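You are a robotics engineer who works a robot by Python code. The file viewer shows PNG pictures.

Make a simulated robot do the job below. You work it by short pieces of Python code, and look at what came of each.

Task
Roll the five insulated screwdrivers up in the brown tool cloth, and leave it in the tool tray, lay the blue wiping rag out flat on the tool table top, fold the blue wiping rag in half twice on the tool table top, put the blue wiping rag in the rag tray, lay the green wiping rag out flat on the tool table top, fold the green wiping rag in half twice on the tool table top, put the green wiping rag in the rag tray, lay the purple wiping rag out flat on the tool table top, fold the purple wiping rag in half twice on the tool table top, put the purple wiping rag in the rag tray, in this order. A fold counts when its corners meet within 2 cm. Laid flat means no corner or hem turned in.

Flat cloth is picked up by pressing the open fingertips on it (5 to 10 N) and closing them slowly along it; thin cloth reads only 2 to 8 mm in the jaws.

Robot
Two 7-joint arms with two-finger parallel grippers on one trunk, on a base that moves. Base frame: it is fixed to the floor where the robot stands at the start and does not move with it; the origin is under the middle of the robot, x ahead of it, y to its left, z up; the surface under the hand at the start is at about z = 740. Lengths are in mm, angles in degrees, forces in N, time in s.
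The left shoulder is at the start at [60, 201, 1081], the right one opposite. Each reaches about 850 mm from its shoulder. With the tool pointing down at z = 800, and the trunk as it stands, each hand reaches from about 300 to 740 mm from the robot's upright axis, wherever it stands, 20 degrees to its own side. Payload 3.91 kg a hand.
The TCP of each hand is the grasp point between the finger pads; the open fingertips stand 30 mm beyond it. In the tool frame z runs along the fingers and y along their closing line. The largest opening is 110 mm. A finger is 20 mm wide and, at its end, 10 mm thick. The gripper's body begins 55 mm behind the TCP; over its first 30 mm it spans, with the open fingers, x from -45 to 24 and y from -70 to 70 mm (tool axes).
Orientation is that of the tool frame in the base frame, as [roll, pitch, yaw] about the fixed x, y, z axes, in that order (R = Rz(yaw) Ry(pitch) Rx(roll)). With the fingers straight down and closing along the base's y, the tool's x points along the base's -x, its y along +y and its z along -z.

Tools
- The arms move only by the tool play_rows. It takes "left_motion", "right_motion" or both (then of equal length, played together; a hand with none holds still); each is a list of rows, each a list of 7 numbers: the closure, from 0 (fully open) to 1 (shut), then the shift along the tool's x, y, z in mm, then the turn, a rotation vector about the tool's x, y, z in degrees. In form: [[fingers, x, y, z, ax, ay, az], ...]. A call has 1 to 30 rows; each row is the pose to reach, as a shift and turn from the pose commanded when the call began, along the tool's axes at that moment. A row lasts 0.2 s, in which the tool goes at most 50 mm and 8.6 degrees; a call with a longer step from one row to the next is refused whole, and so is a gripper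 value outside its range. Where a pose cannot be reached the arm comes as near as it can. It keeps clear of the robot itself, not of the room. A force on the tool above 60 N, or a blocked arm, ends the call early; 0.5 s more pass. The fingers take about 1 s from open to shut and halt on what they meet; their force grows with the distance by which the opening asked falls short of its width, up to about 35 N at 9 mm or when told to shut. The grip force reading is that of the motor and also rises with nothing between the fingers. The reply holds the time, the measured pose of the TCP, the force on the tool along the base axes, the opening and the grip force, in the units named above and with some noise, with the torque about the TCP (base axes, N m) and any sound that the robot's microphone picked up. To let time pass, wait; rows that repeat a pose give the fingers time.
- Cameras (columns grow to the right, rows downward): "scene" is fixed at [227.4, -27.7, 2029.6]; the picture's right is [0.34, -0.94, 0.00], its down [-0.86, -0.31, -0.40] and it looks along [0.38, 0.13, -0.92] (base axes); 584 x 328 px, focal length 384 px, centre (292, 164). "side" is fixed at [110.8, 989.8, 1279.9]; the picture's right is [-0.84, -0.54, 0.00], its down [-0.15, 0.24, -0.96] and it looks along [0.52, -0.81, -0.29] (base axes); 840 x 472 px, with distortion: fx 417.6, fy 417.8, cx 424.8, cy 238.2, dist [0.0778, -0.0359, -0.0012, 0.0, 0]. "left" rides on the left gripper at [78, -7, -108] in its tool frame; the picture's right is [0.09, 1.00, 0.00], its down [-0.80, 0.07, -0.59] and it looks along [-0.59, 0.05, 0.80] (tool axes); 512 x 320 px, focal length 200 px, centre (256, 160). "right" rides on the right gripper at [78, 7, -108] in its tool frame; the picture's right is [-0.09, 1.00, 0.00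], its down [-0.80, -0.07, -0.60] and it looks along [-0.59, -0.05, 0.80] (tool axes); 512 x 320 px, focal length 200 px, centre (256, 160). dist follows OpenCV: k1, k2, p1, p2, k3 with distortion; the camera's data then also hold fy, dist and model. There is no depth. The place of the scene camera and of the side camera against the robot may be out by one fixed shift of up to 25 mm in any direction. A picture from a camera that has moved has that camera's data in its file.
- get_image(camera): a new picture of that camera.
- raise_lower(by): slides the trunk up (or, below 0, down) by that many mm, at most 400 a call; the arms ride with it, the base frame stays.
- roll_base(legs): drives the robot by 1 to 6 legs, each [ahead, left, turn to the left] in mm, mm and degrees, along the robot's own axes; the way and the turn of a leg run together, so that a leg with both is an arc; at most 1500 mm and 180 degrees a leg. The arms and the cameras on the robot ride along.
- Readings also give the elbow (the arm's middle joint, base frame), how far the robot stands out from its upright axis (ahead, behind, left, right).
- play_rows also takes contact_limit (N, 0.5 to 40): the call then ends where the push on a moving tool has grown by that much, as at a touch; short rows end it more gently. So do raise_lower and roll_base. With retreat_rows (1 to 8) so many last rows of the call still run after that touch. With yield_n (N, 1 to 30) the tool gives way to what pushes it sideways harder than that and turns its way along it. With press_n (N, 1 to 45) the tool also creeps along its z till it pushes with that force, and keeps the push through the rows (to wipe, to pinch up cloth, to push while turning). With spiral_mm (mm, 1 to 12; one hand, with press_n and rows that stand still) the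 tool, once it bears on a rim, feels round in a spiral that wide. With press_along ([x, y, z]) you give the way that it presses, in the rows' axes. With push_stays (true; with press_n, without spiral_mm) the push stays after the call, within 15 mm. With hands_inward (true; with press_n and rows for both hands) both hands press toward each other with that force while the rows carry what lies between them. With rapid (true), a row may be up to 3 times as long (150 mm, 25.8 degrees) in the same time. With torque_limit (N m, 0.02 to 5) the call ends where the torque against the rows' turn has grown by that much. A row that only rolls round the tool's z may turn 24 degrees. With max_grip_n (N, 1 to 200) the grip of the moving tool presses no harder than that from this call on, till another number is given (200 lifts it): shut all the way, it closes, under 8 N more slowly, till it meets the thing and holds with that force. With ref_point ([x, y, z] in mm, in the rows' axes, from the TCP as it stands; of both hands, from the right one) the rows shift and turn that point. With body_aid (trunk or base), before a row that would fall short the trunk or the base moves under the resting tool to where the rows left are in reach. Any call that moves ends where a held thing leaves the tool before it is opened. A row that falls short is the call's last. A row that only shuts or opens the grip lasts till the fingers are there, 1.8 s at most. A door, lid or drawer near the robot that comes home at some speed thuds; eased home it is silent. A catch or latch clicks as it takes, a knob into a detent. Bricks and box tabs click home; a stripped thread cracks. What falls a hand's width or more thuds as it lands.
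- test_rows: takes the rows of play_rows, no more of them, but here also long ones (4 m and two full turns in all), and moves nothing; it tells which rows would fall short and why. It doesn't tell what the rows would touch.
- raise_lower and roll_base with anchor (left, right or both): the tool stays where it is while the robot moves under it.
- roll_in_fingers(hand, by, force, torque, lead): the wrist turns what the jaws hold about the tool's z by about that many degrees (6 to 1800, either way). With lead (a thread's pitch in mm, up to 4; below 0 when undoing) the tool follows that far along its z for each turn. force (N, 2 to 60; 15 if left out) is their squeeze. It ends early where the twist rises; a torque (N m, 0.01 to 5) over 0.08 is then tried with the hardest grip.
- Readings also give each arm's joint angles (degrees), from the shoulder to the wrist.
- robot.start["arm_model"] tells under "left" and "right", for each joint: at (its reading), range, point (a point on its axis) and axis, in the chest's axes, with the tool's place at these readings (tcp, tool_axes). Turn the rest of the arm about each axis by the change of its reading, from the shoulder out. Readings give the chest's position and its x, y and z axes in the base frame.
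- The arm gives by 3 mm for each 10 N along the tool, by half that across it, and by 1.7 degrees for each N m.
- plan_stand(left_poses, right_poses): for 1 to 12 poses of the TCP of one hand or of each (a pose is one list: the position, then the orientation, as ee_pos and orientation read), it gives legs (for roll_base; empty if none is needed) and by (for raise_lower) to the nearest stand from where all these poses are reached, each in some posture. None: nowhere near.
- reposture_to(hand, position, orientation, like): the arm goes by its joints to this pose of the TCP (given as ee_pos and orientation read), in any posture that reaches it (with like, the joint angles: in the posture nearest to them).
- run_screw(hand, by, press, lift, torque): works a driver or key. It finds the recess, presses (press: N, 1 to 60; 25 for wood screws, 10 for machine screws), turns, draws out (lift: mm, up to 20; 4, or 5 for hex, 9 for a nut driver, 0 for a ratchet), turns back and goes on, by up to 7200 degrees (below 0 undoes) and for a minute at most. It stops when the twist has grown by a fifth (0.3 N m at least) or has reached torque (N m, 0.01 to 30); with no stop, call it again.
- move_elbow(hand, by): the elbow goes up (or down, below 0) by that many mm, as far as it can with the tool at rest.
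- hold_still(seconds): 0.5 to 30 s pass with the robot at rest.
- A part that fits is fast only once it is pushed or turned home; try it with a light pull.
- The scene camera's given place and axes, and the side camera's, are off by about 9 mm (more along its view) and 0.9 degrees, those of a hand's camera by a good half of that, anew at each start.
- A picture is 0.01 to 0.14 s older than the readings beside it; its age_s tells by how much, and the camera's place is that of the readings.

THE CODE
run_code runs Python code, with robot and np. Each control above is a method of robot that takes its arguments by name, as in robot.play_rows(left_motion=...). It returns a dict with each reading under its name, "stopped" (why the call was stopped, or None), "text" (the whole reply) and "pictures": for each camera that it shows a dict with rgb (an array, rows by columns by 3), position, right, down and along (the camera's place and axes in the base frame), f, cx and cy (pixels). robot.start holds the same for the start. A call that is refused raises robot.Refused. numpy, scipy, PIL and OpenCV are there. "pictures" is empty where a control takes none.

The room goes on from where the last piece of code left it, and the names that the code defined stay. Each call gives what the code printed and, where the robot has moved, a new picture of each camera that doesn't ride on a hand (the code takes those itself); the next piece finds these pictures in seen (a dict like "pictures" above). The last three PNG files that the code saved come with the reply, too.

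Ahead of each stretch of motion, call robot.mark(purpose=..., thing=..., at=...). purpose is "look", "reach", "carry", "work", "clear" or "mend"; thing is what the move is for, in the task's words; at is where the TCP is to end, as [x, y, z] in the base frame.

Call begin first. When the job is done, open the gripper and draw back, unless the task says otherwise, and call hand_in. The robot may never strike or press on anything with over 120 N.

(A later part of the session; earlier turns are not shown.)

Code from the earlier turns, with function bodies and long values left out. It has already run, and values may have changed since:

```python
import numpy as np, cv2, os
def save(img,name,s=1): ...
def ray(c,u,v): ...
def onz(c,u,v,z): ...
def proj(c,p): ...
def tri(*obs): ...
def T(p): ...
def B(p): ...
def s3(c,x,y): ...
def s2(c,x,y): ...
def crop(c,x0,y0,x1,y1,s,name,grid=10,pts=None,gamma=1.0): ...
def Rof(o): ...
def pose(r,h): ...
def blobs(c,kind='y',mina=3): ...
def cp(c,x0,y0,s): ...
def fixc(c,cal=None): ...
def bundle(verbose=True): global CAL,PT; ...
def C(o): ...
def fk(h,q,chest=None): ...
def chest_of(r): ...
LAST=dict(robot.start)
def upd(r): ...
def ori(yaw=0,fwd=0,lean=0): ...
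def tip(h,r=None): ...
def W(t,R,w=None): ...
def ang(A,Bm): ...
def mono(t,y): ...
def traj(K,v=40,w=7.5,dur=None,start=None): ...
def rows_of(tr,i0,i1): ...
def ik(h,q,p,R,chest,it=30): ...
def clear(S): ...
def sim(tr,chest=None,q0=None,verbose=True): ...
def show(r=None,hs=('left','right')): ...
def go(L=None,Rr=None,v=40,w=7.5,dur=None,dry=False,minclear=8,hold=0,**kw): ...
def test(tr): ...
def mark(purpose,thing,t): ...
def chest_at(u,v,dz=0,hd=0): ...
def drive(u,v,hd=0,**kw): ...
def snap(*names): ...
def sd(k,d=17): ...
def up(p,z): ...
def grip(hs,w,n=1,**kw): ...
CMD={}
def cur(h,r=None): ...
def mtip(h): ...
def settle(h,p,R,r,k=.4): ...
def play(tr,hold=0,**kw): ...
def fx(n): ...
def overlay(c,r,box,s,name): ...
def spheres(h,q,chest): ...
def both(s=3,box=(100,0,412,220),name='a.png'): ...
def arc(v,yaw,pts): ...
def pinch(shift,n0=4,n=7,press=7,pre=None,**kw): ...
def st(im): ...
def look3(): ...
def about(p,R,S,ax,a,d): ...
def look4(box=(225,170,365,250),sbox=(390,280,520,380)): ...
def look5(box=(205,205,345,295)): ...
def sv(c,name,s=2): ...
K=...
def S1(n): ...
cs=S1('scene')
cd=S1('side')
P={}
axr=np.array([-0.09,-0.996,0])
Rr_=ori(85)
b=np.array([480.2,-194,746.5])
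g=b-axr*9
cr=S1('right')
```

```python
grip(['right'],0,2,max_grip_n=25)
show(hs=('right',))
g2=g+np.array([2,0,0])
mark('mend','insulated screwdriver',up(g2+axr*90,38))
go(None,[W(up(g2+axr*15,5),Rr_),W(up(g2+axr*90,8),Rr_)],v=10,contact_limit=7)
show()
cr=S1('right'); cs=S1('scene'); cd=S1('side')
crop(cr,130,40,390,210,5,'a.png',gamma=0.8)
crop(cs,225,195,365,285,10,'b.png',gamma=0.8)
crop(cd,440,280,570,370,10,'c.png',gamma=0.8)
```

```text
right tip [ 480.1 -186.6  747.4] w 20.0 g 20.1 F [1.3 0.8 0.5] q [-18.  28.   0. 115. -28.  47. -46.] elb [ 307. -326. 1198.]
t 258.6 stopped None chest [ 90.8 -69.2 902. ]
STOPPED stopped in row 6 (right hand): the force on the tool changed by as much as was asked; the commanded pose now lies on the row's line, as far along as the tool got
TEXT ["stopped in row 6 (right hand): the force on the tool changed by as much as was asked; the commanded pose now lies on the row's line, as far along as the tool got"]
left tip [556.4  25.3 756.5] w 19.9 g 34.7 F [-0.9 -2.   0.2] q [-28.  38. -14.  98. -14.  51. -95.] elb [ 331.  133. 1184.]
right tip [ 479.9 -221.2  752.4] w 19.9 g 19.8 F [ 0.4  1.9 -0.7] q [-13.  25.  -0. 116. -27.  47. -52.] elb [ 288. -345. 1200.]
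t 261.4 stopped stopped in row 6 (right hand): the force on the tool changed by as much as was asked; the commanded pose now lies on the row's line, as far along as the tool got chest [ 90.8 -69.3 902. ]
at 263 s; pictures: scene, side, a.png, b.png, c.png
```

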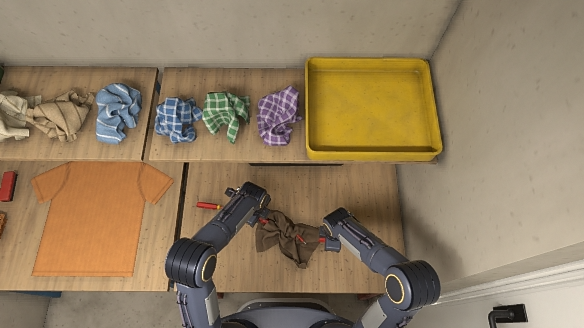

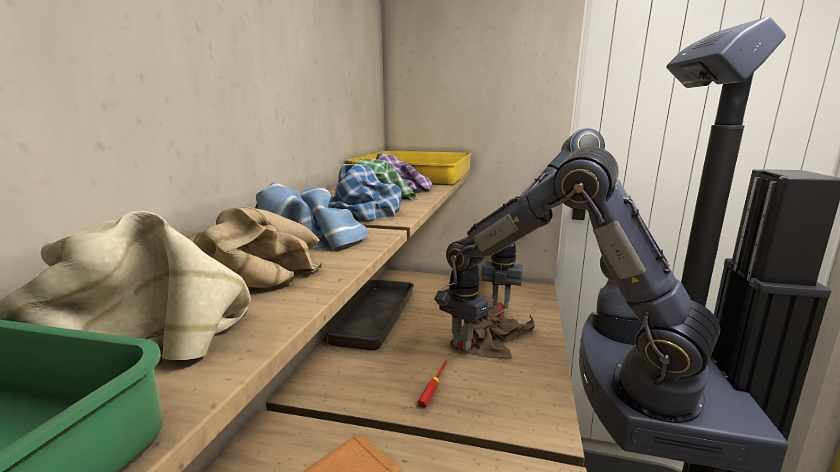

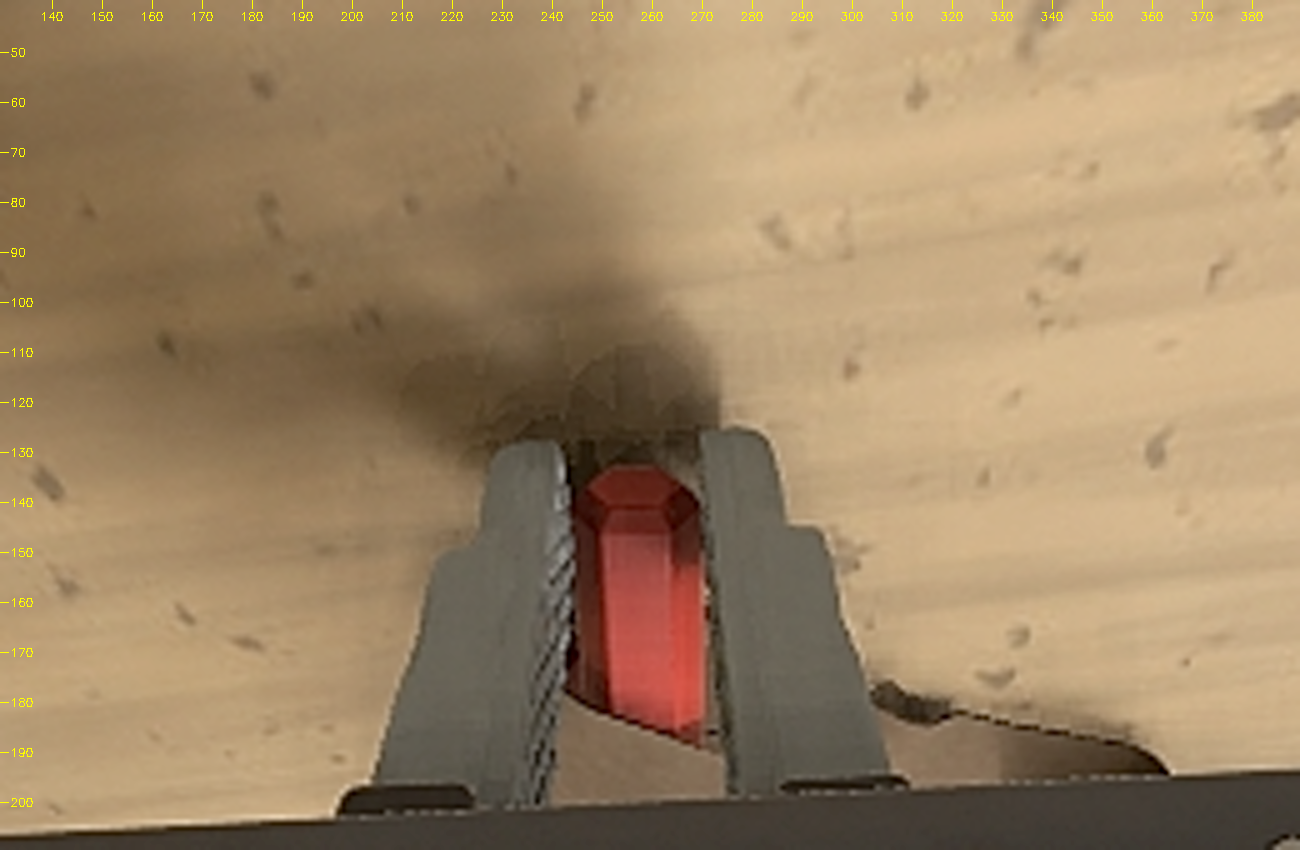

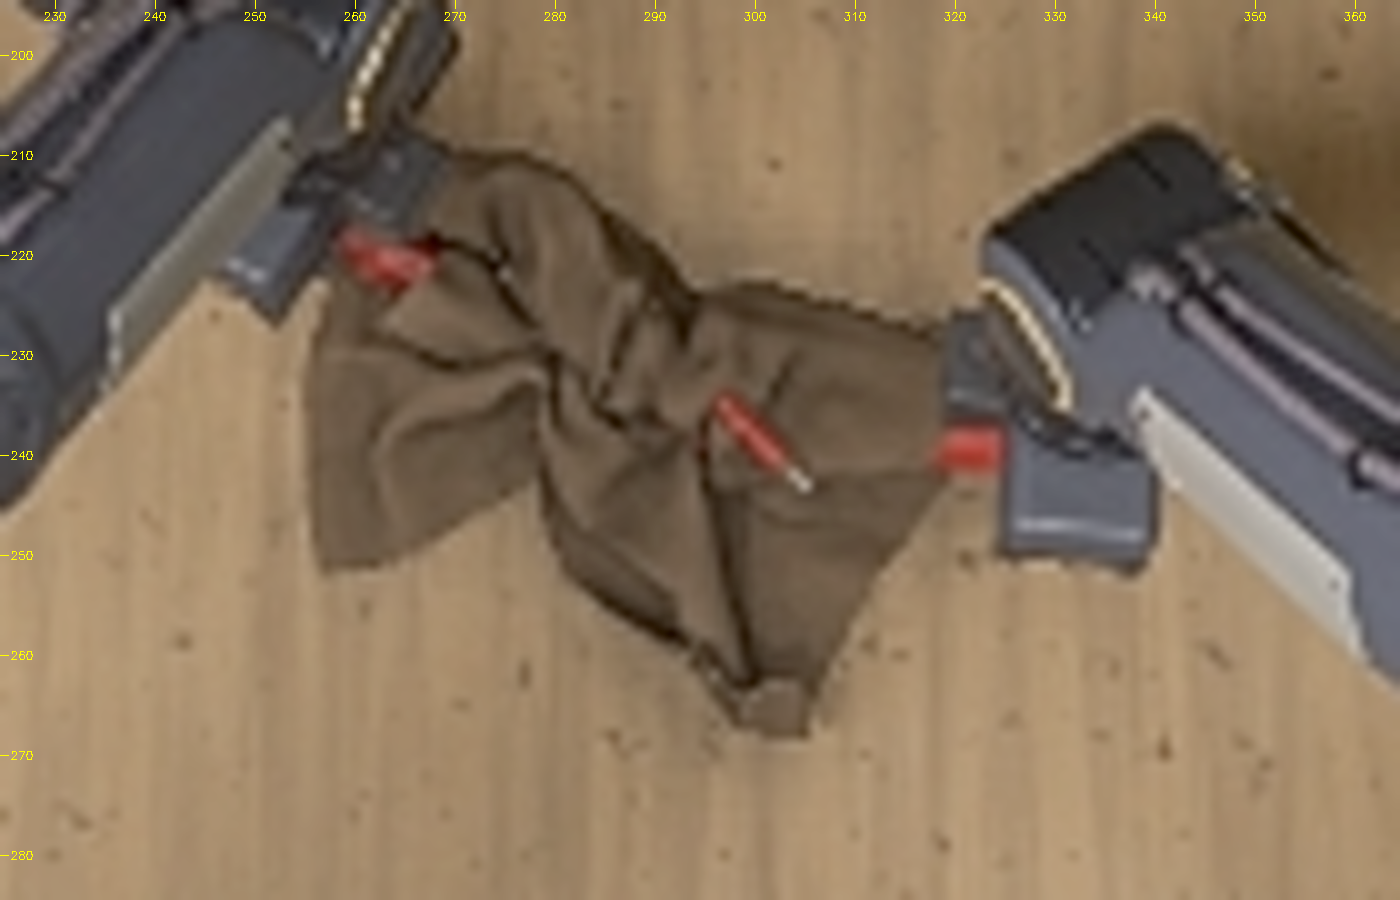

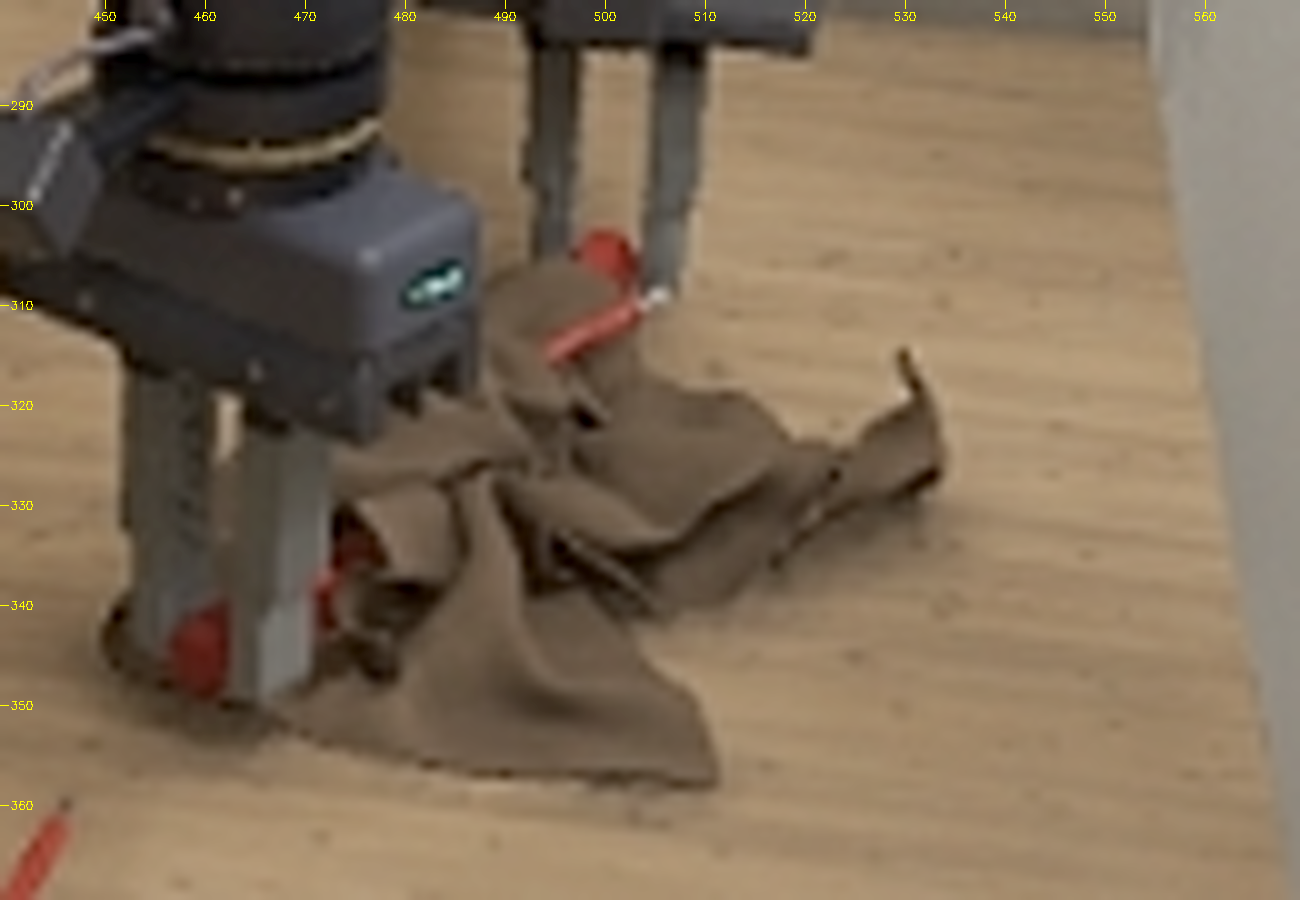

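```python
grip(['right'],0,1,max_grip_n=200)
CMD['left']=cur('left',LAST); CMD['right']=cur('right',LAST)
t0=tip('right')
mark('mend','insulated screwdriver',up(t0+axr*14,30))
go(None,[W(t0+axr*14,Rr_)],v=3,hold=6)
show()
def wr():
    out={}
    for h in ('left','right'):
        F=np.array(LAST.get(h+'_mean force',LAST[h+'_wrist_force'])); M=np.array(LAST[h+'_moment'])*1000
        p=np.array(LAST[h+'_ee_pos']); r0=np.cross(F,M)/(F@F)
        Ft=T(F)-T(np.zeros(3)); P0=T(p+r0)
        print(h,'F',Ft.round(1),'M',LAST[h+'_moment'],'line through',P0.round(0),'dir',(Ft/np.linalg.norm(Ft)).round(2).tolist())
        out[h]=(P0,Ft)
    return out
np.set_printoptions(precision=2,suppress=True)
wr(); print(LAST['text'])
cs=S1('scene'); cd=S1('side')
crop(cs,225,195,365,285,10,'b.png',gamma=0.8)
crop(cd,440,280,570,370,10,'c.png',gamma=0.8)
```

```text
left tip [556.5  24.6 756.2] w 19.9 g 34.2 F [-1.5 -3.2 -0.2] q [-28.  38. -14.  98. -14.  51. -95.] elb [ 334.  132. 1182.]
right tip [ 479.  -234.3  752.9] w 19.6 g 34.2 F [ 1.9  2.5 -0.5] q [-11.  24.  -0. 117. -27.  47. -54.] elb [ 287. -351. 1200.]
t 266.3 stopped None chest [ 90.8 -69.3 902. ]
left F [-1.  -3.6 -0.1] M [-0.07, -0.01, 0.04] line through [546.  28. 767.] dir [-0.28, -0.96, -0.03]
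right F [ 1.1  3.4 -0.5] M [0.03, 0.02, -0.1] line through [ 453. -227.  774.] dir [0.3, 0.94, -0.15]
time: 266.3
left_ee_pos: [515.9, 209.7, 786.2]
left_orientation: [179.6, 0.0, 79.5]
left_wrist_force: [-0.3, -3.5, -0.2]
left_mean force: [0.22, -3.73, -0.1]
left_moment: [-0.07, -0.01, 0.04]
left_width: 19.9
left_grasp_force: 34.2
left_joint angles: [-28.1, 38.2, -13.7, 97.5, -13.7, 51.3, -94.6]
left_elbow: [270.3, 236.4, 1181.8]
right_ee_pos: [529.9, -60.2, 782.9]
right_orientation: [179.8, -0.1, -75.4]
right_wrist_force: [1.0, 3.0, -0.5]
right_mean force: [-0.13, 3.52, -0.53]
right_moment: [0.03, 0.02, -0.1]
right_width: 19.6
right_grasp_force: 34.2
right_joint angles: [-11.4, 23.7, -0.5, 116.8, -27.3, 47.0, -53.6]
right_elbow: [388.0, -234.1, 1199.9]
right joints allow a turn about the tool's z of: [310.0, -130.0]
trunk travel left (down, up): [-345.0, 245.0]
robot x, y, heading: [107.3, -36.3, 19.9]
stands out: [527.0, 287.0, 296.0, 349.0]
chest position: [108.8, -34.9, 902.0]
chest axes: [[0.9398, 0.3417, -0.001], [-0.3417, 0.9398, 0.0001], [0.0009, 0.0002, 1.0]]
at 267 s; pictures: scene, side, b.png, c.png
```

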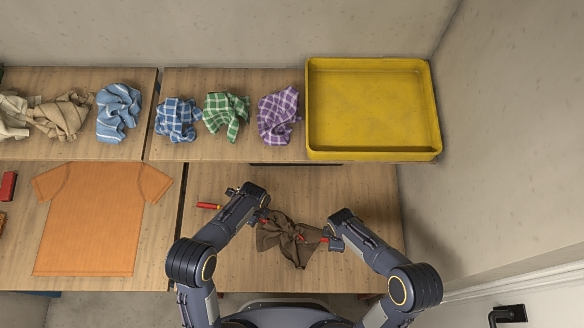

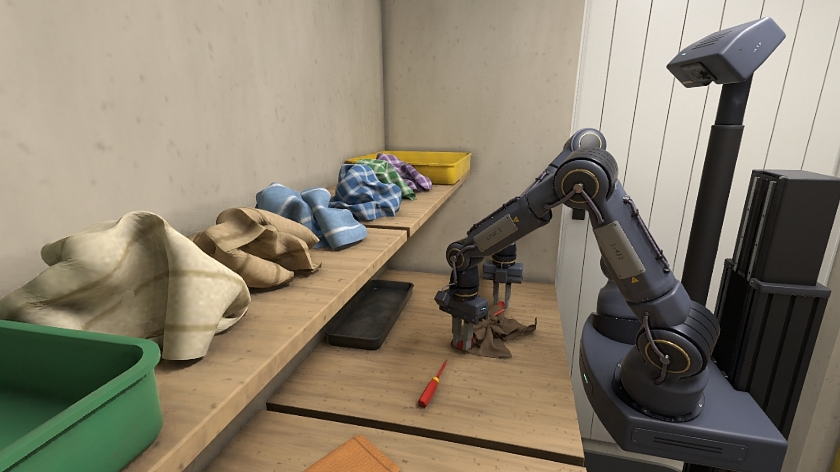

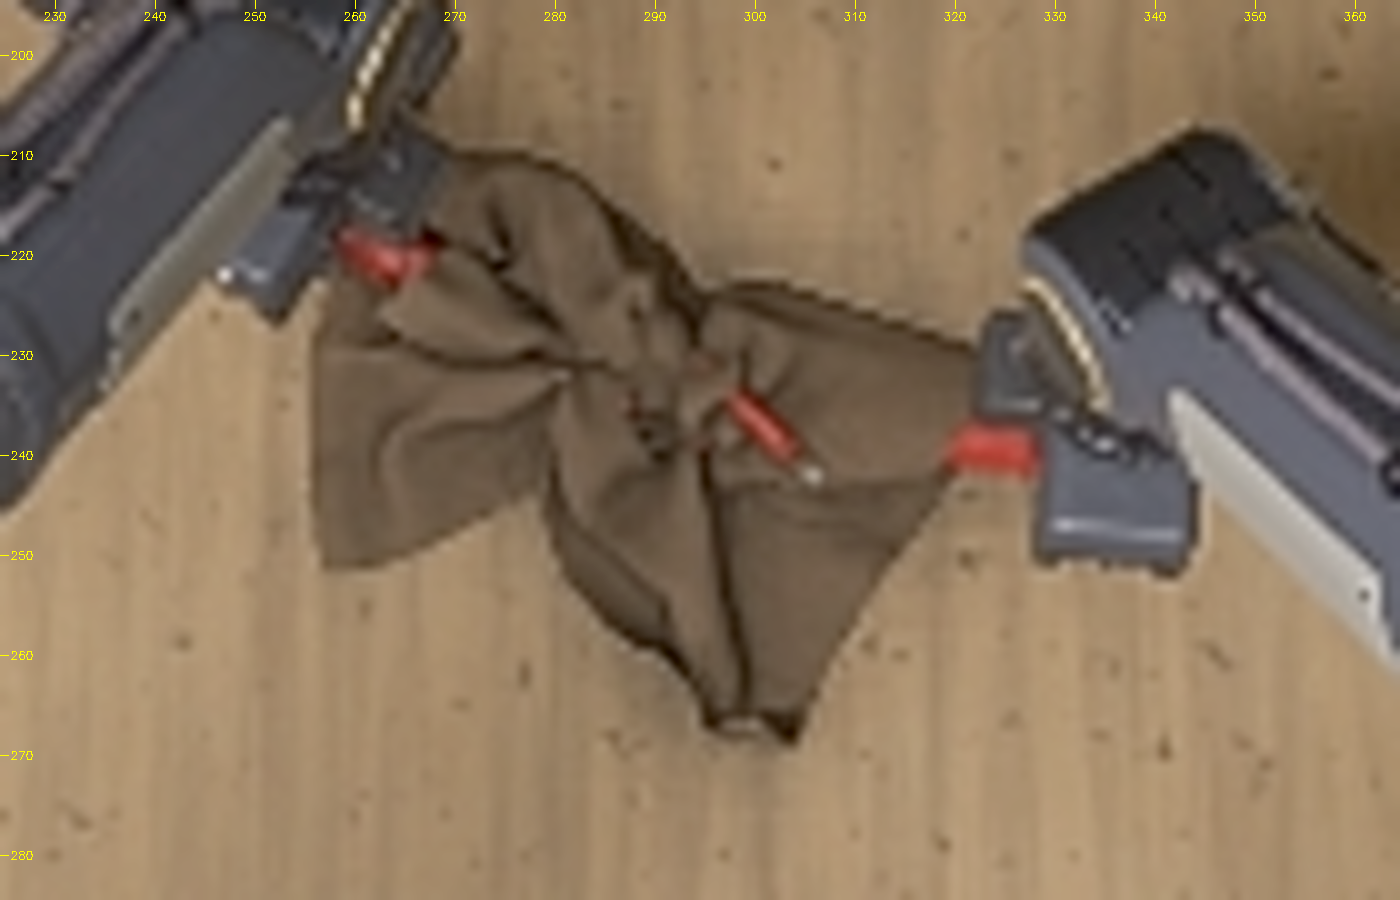

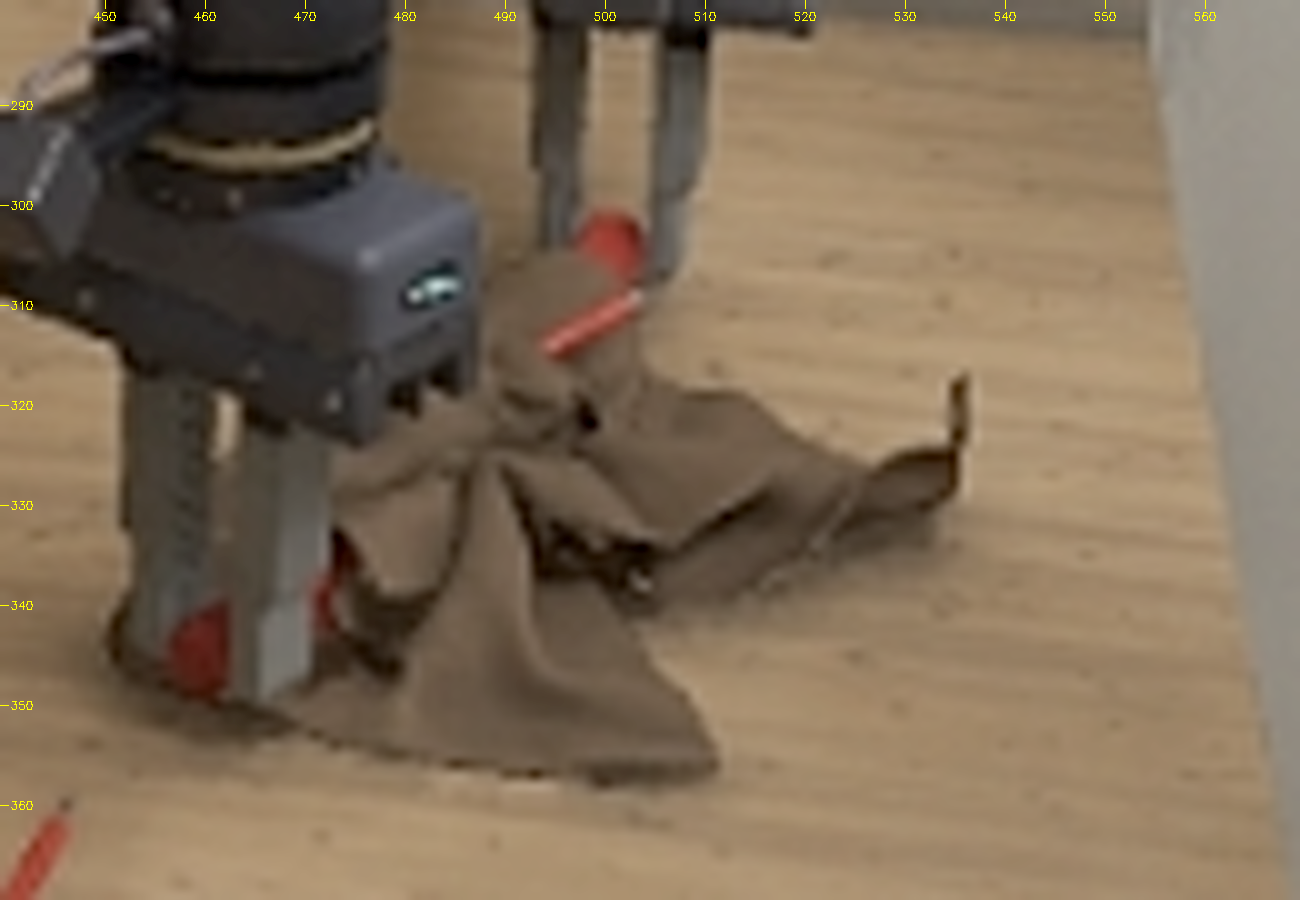

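```python
t0=tip('right')
mark('mend','insulated screwdriver',up(t0+axr*70,32))
go(None,[W(up(t0+axr*70,2),Rr_)],v=5,contact_limit=22)
show(); wr()
cs=S1('scene'); cd=S1('side')
crop(cs,225,195,365,285,10,'b.png',gamma=0.8)
crop(cd,440,280,570,370,10,'c.png',gamma=0.8)
```

```text
left tip [556.07  24.56 757.6 ] w 19.9 g 34.1 F [-0.89 -6.69  0.7 ] q [-28.  38. -14.  98. -13.  51. -94.] elb [ 334.  132. 1187.]
right tip [ 472.53 -301.23  756.  ] w 19.5 g 33.8 F [ 0.9  7.  -0.4] q [ -2.  18.  -3. 118. -27.  46. -66.] elb [ 256. -376. 1206.]
t 270.7 stopped None chest [ 90.78 -69.44 902.  ]
left F [-1.  -3.6 -0.1] M [-0.28, -0.01, 0.32] line through [474.  51. 713.] dir [-0.28, -0.96, -0.03]
right F [ 1.1  3.4 -0.5] M [0.1, 0.03, -0.04] line through [ 462. -302.  758.] dir [0.3, 0.94, -0.15]
at 272 s; pictures: scene, side, b.png, c.png
```

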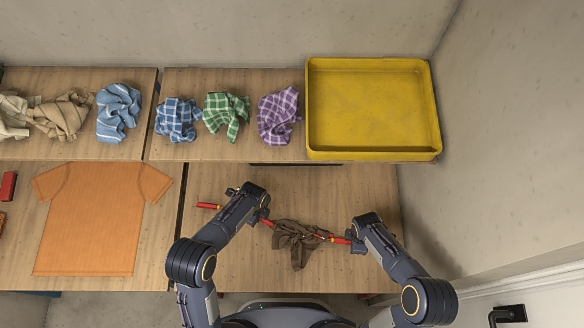

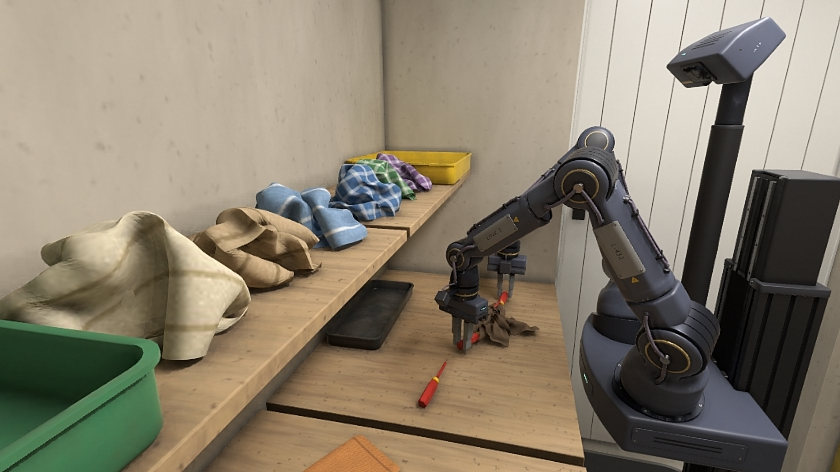

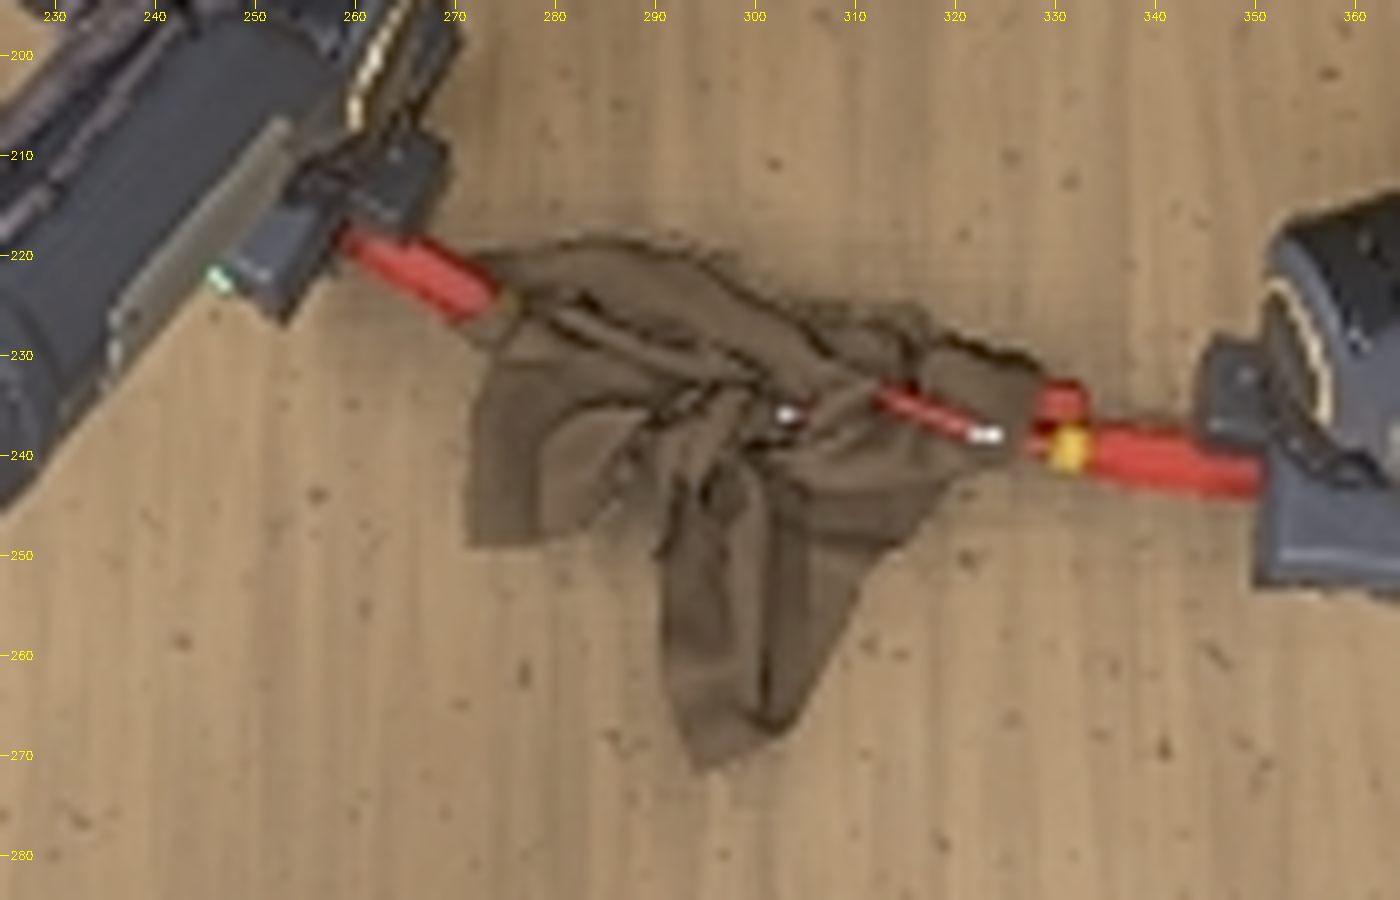

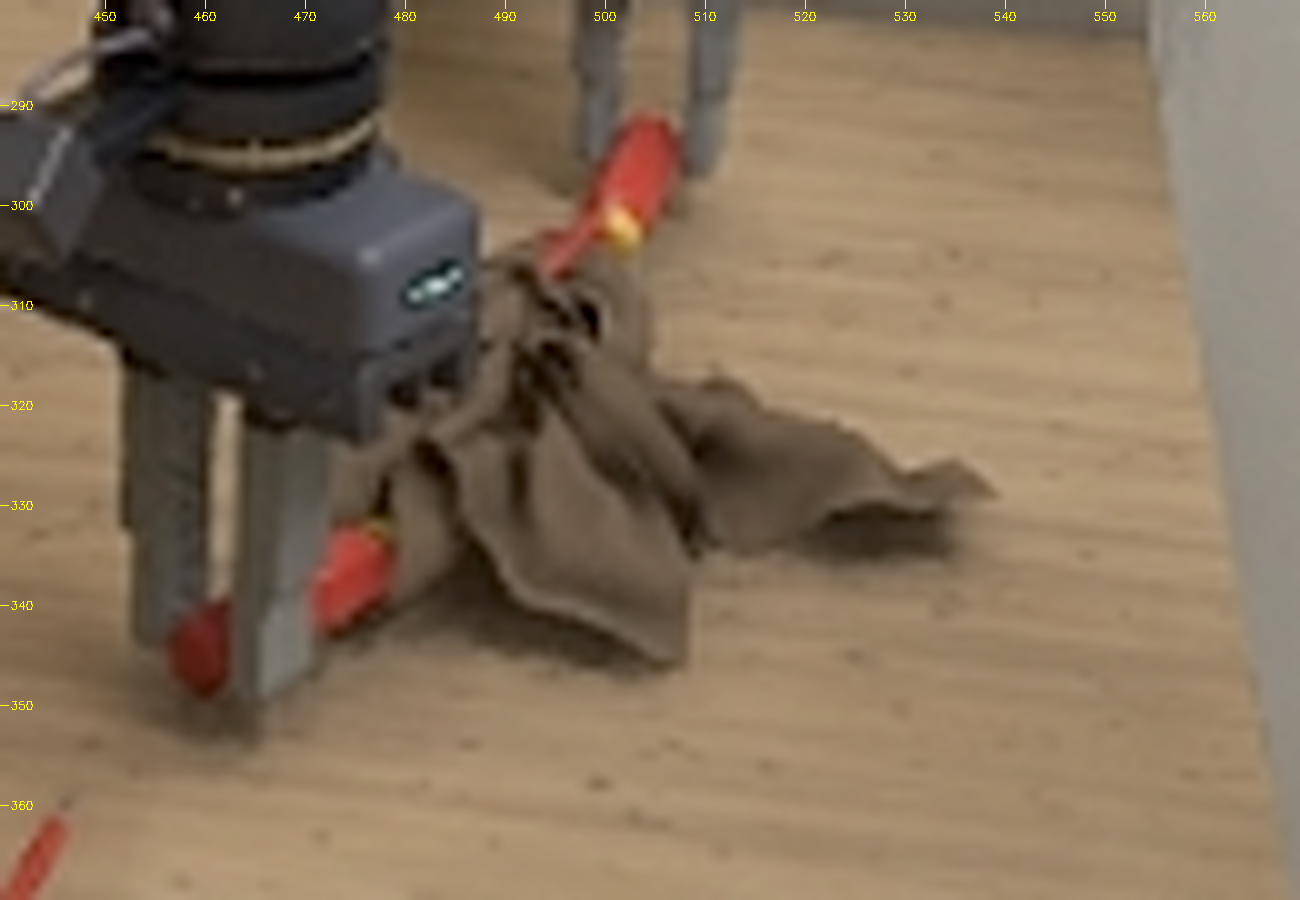

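```python
for k in ('left_mean force','right_mean force'): LAST.pop(k,None)
t0=tip('right')
mark('mend','insulated screwdriver',[522,72,790])
go([W([522,72,759],ori(78-180))],[W(up(t0+axr*28,0),Rr_)],v=4,w=2,contact_limit=22)
show(); wr()
cs=S1('scene'); cd=S1('side')
crop(cs,225,195,365,285,10,'b.png',gamma=0.8)
crop(cd,440,280,570,370,10,'c.png',gamma=0.8)
```

```text
left tip [523.35  72.79 759.2 ] w 19.9 g 34.2 F [ 0.43 -0.58 -0.1 ] q [-29.  31. -20. 107. -13.  48. -82.] elb [ 305.  153. 1202.]
right tip [ 470.32 -331.24  754.8 ] w 19.5 g 33.7 F [-0.96 -0.61  0.3 ] q [  2.  17.  -4. 118. -27.  46. -71.] elb [ 248. -385. 1204.]
t 276.3 stopped None chest [ 90.69 -69.4  902.  ]
left F [ 0.4 -0.6 -0.1] M [-0.01, -0.03, -0.01] line through [529.  85. 748.] dir [0.59, -0.79, -0.14]
right F [-1.  -0.6  0.3] M [0.0, 0.0, 0.0] line through [ 470. -331.  785.] dir [-0.82, -0.52, 0.25]
at 277 s; pictures: scene, side, b.png, c.png
```

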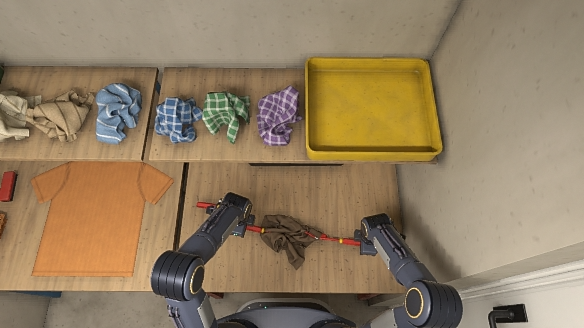

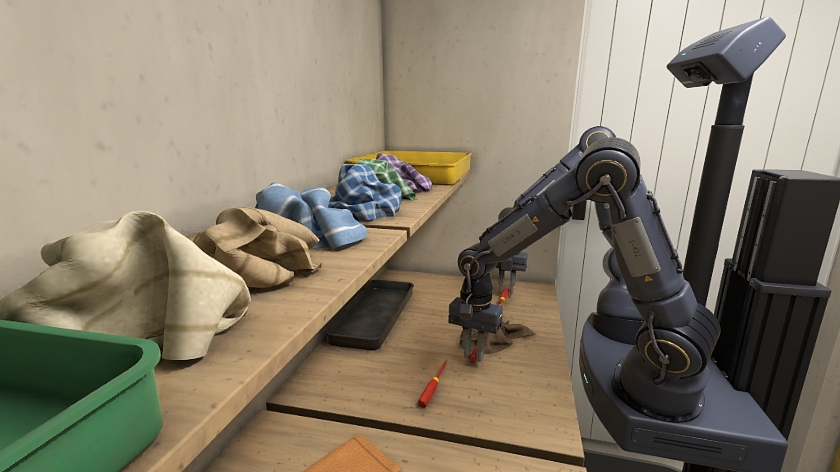

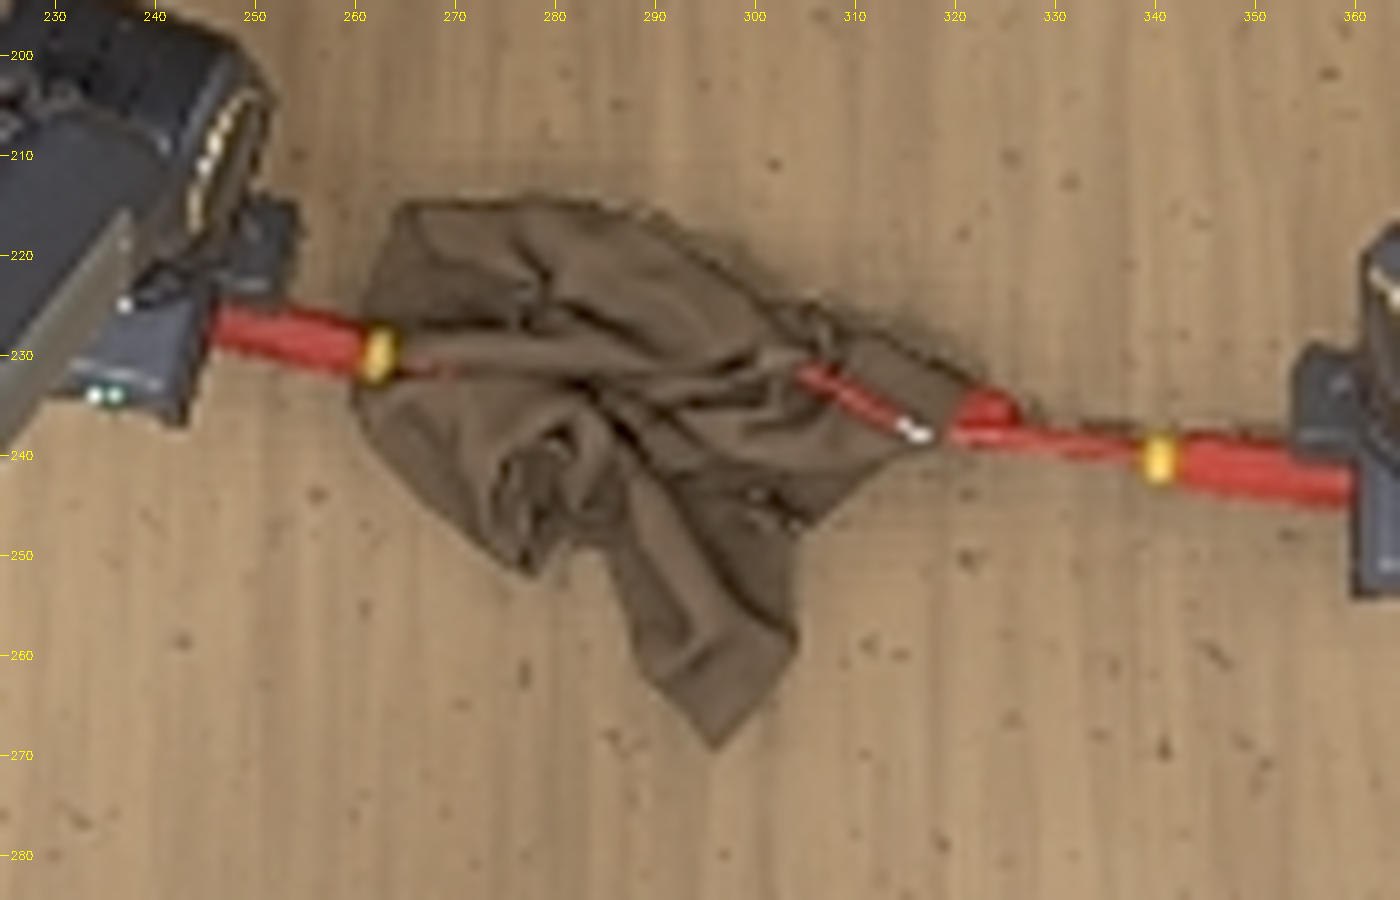

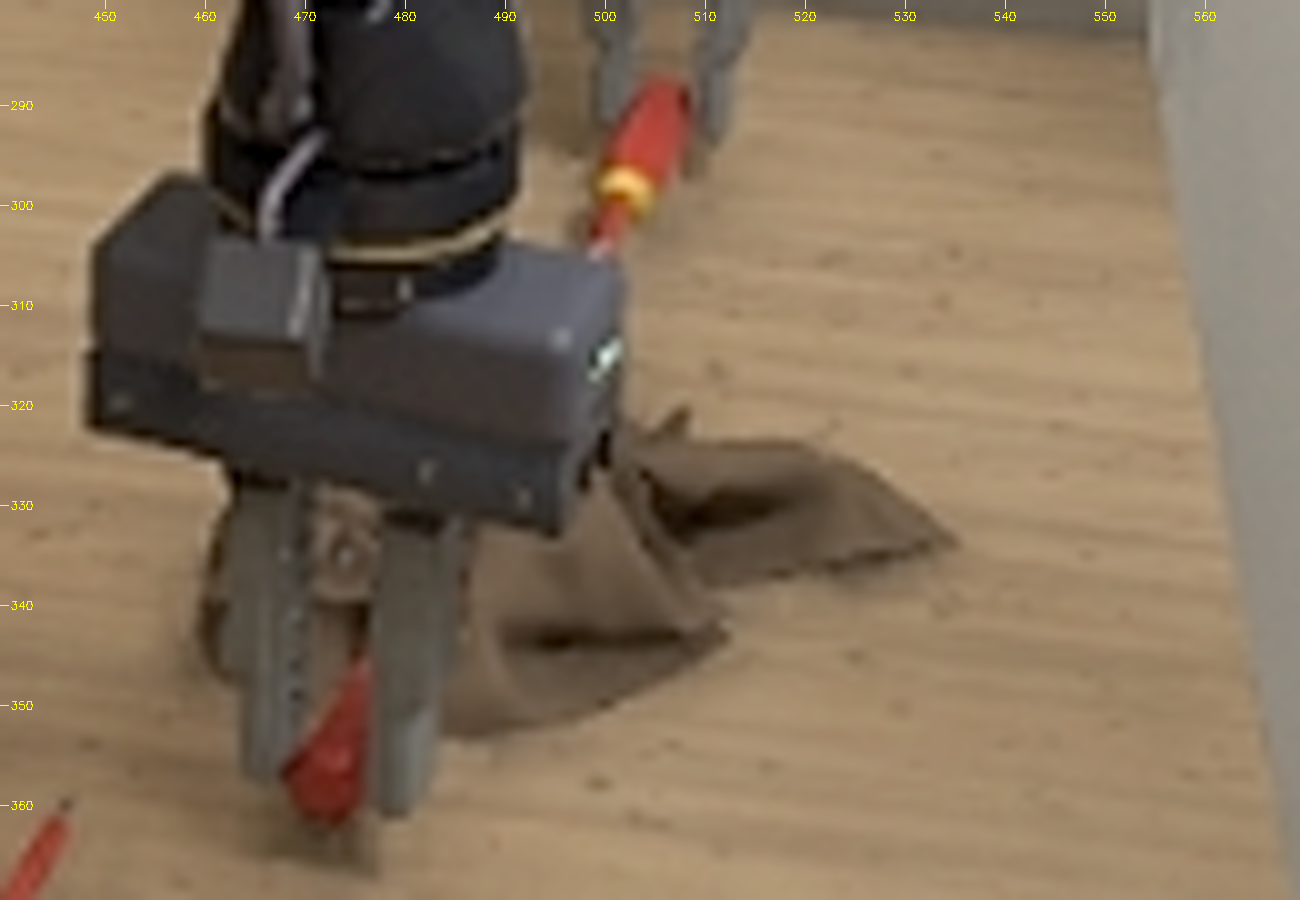

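```python
t0=tip('right'); CMD['right']=cur('right',LAST)
pk=np.array([600,-357,746.5])
mark('mend','insulated screwdriver',up(pk,30))
K=[W(up(t0+axr*28,2),Rr_),W([500,-358,775],ori(88)),W(up(pk,22),ori(90)),W(pk,ori(90))]
go(None,K,v=[12,20,35,10],minclear=8)
show()
grip(['right'],30,2)
b=T(onz(cs,325,235,752)); print(b)
go(None,[W(up(pk,35),ori(90),30),W([b[0],b[1]-8,805],ori(72),27)],v=[25,40])
show()
cr=S1('right'); cs=S1('scene'); cd=S1('side')
crop(cr,130,40,390,210,5,'a.png',gamma=0.8)
crop(cs,225,185,385,285,9,'b.png',gamma=0.8)
```

```text
left tip [523.16  72.54 759.7 ] w 19.9 g 34.0 F [-0.21 -1.2  -0.7 ] q [-29.  31. -20. 107. -13.  48. -82.] elb [ 305.  153. 1202.]
right tip [ 597.21 -356.24  746.3 ] w 19.5 g 33.9 F [ 0.31 -0.32 -1.4 ] q [  6.  34.  -2.  90. -23.  56. -84.] elb [ 340. -383. 1157.]
t 279.1 stopped None chest [ 90.91 -69.38 902.  ]
[ 494.83 -203.3   752.  ]
left tip [522.97  72.61 759.7 ] w 19.9 g 34.5 F [-0.01 -0.32 -0.2 ] q [-29.  31. -20. 107. -13.  48. -82.] elb [ 305.  153. 1202.]
right tip [ 494.82 -212.57  803.1 ] w 26.5 g 0.0 F [-0.26 -0.44  0.6 ] q [-17.  21.  -1. 110. -23.  57. -42.] elb [ 269. -346. 1207.]
t 282.3 stopped None chest [ 90.72 -69.31 902.  ]
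at 282 s; pictures: scene, side, a.png, b.png
```

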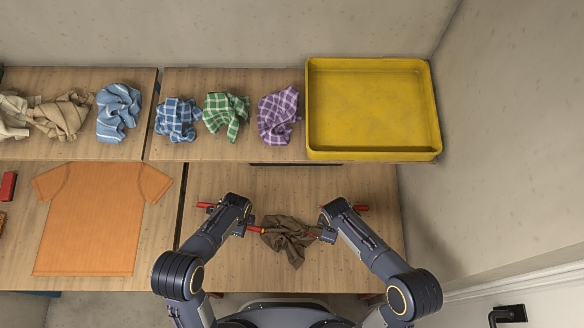

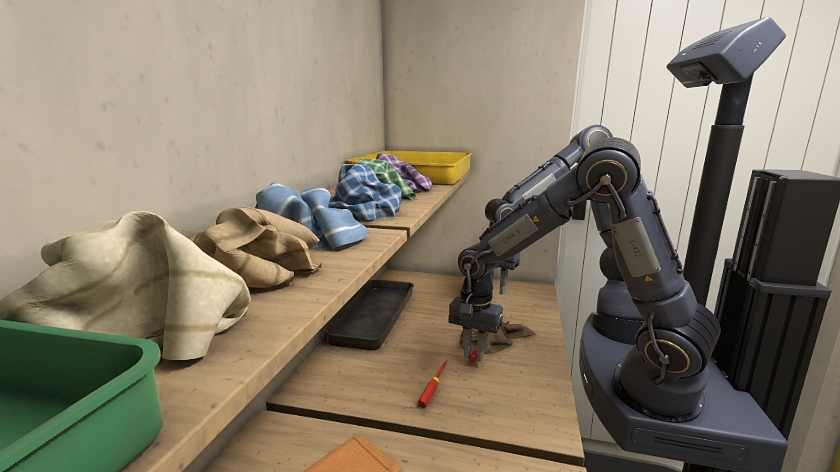

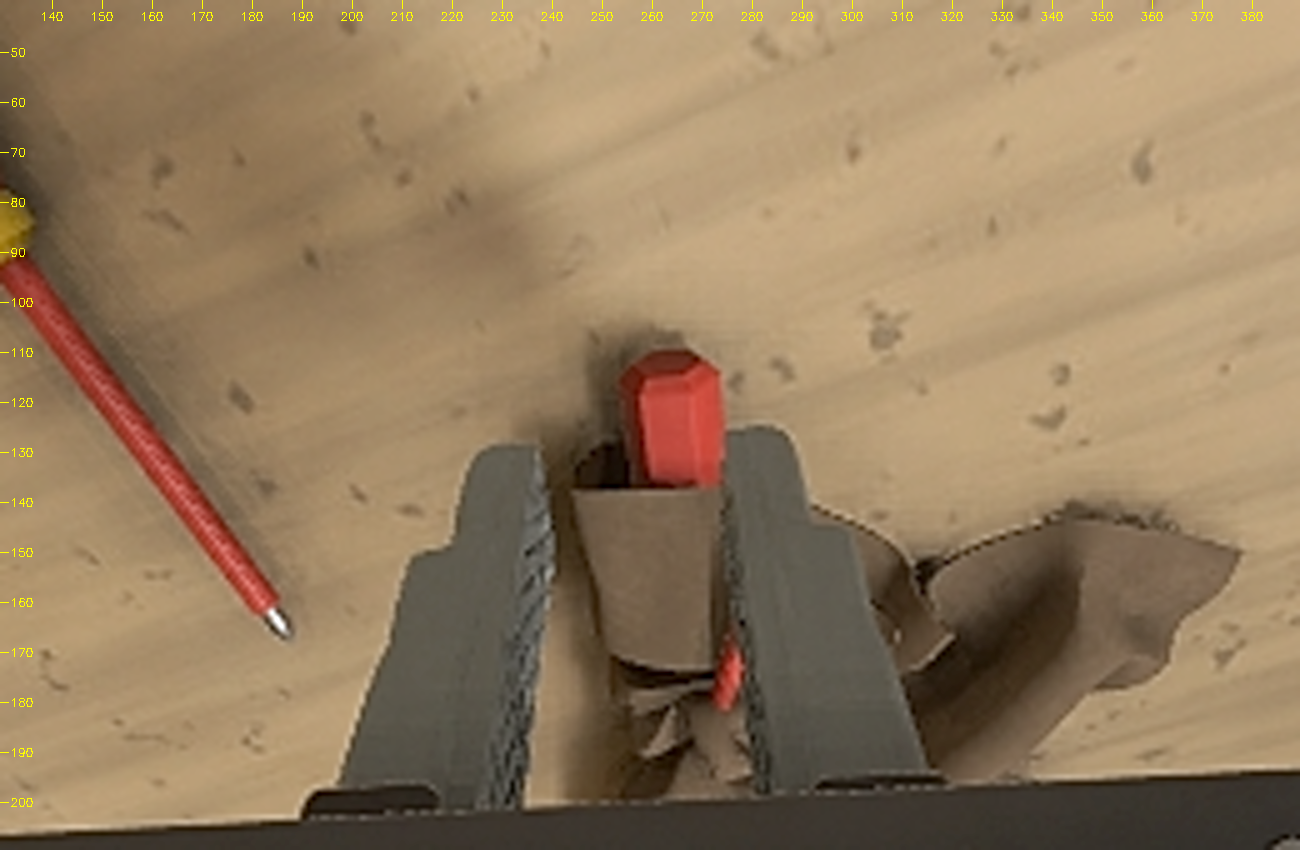

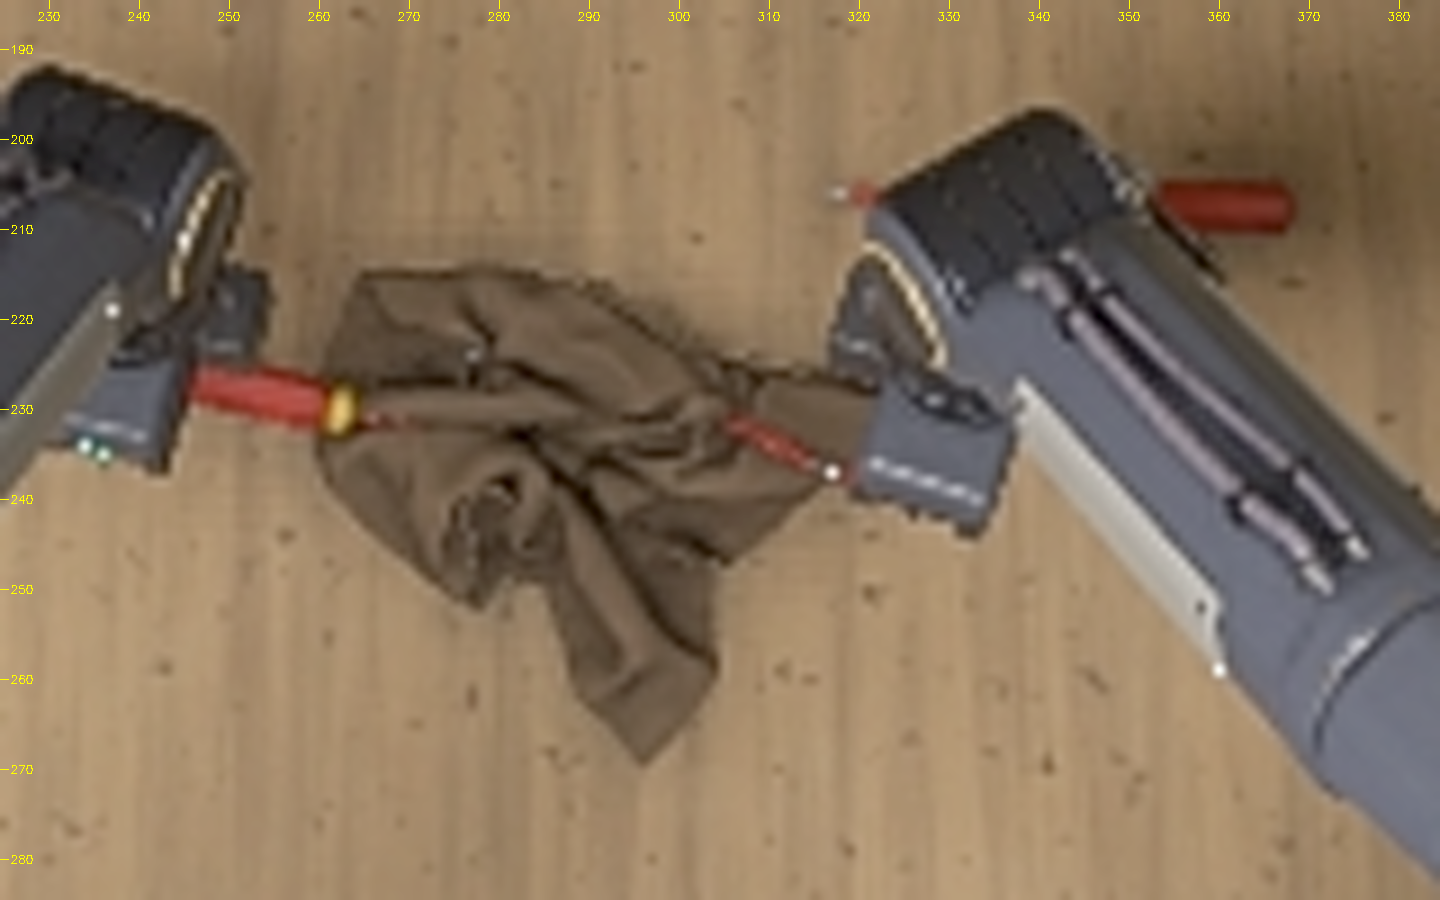

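```python
P={}
for nm,(x,y) in dict(butt=(264,112),hl=(253.8,116),hr=(273.8,115),hl2=(255.5,136),hr2=(274.5,136)).items():
    p=T(onz(cr,x,y,750)); P[nm]=p; print(nm,p.round(1))
print('topedge',T(onz(cr,265,137.5,762)))
print('shaft base',T(tri((cr,274,181),(cs,305.5,231.3))[0] if isinstance(tri((cr,274,181),(cs,305.5,231.3)),tuple) else tri((cr,274,181),(cs,305.5,231.3))))
for z in (770,780,790,800): print(z,T(onz(cs,317.5,237.2,z)))
crop(cd,440,260,570,370,9,'c.png',gamma=0.8)
```

```text
butt [ 488.7 -210.3  750. ]
hl [ 499.8 -210.3  750. ]
hr [ 480.8 -203.6  750. ]
hl2 [ 507.1 -188.4  750. ]
hr2 [ 488.2 -180.6  750. ]
topedge [ 496.2  -189.37  762.  ]
shaft base [ 504.32 -136.71  769.3 ]
770 [ 483.09 -176.56  770.  ]
780 [ 480.87 -175.89  780.  ]
790 [ 478.66 -175.22  790.  ]
800 [ 476.44 -174.55  800.  ]
at 282 s; pictures: c.png
```

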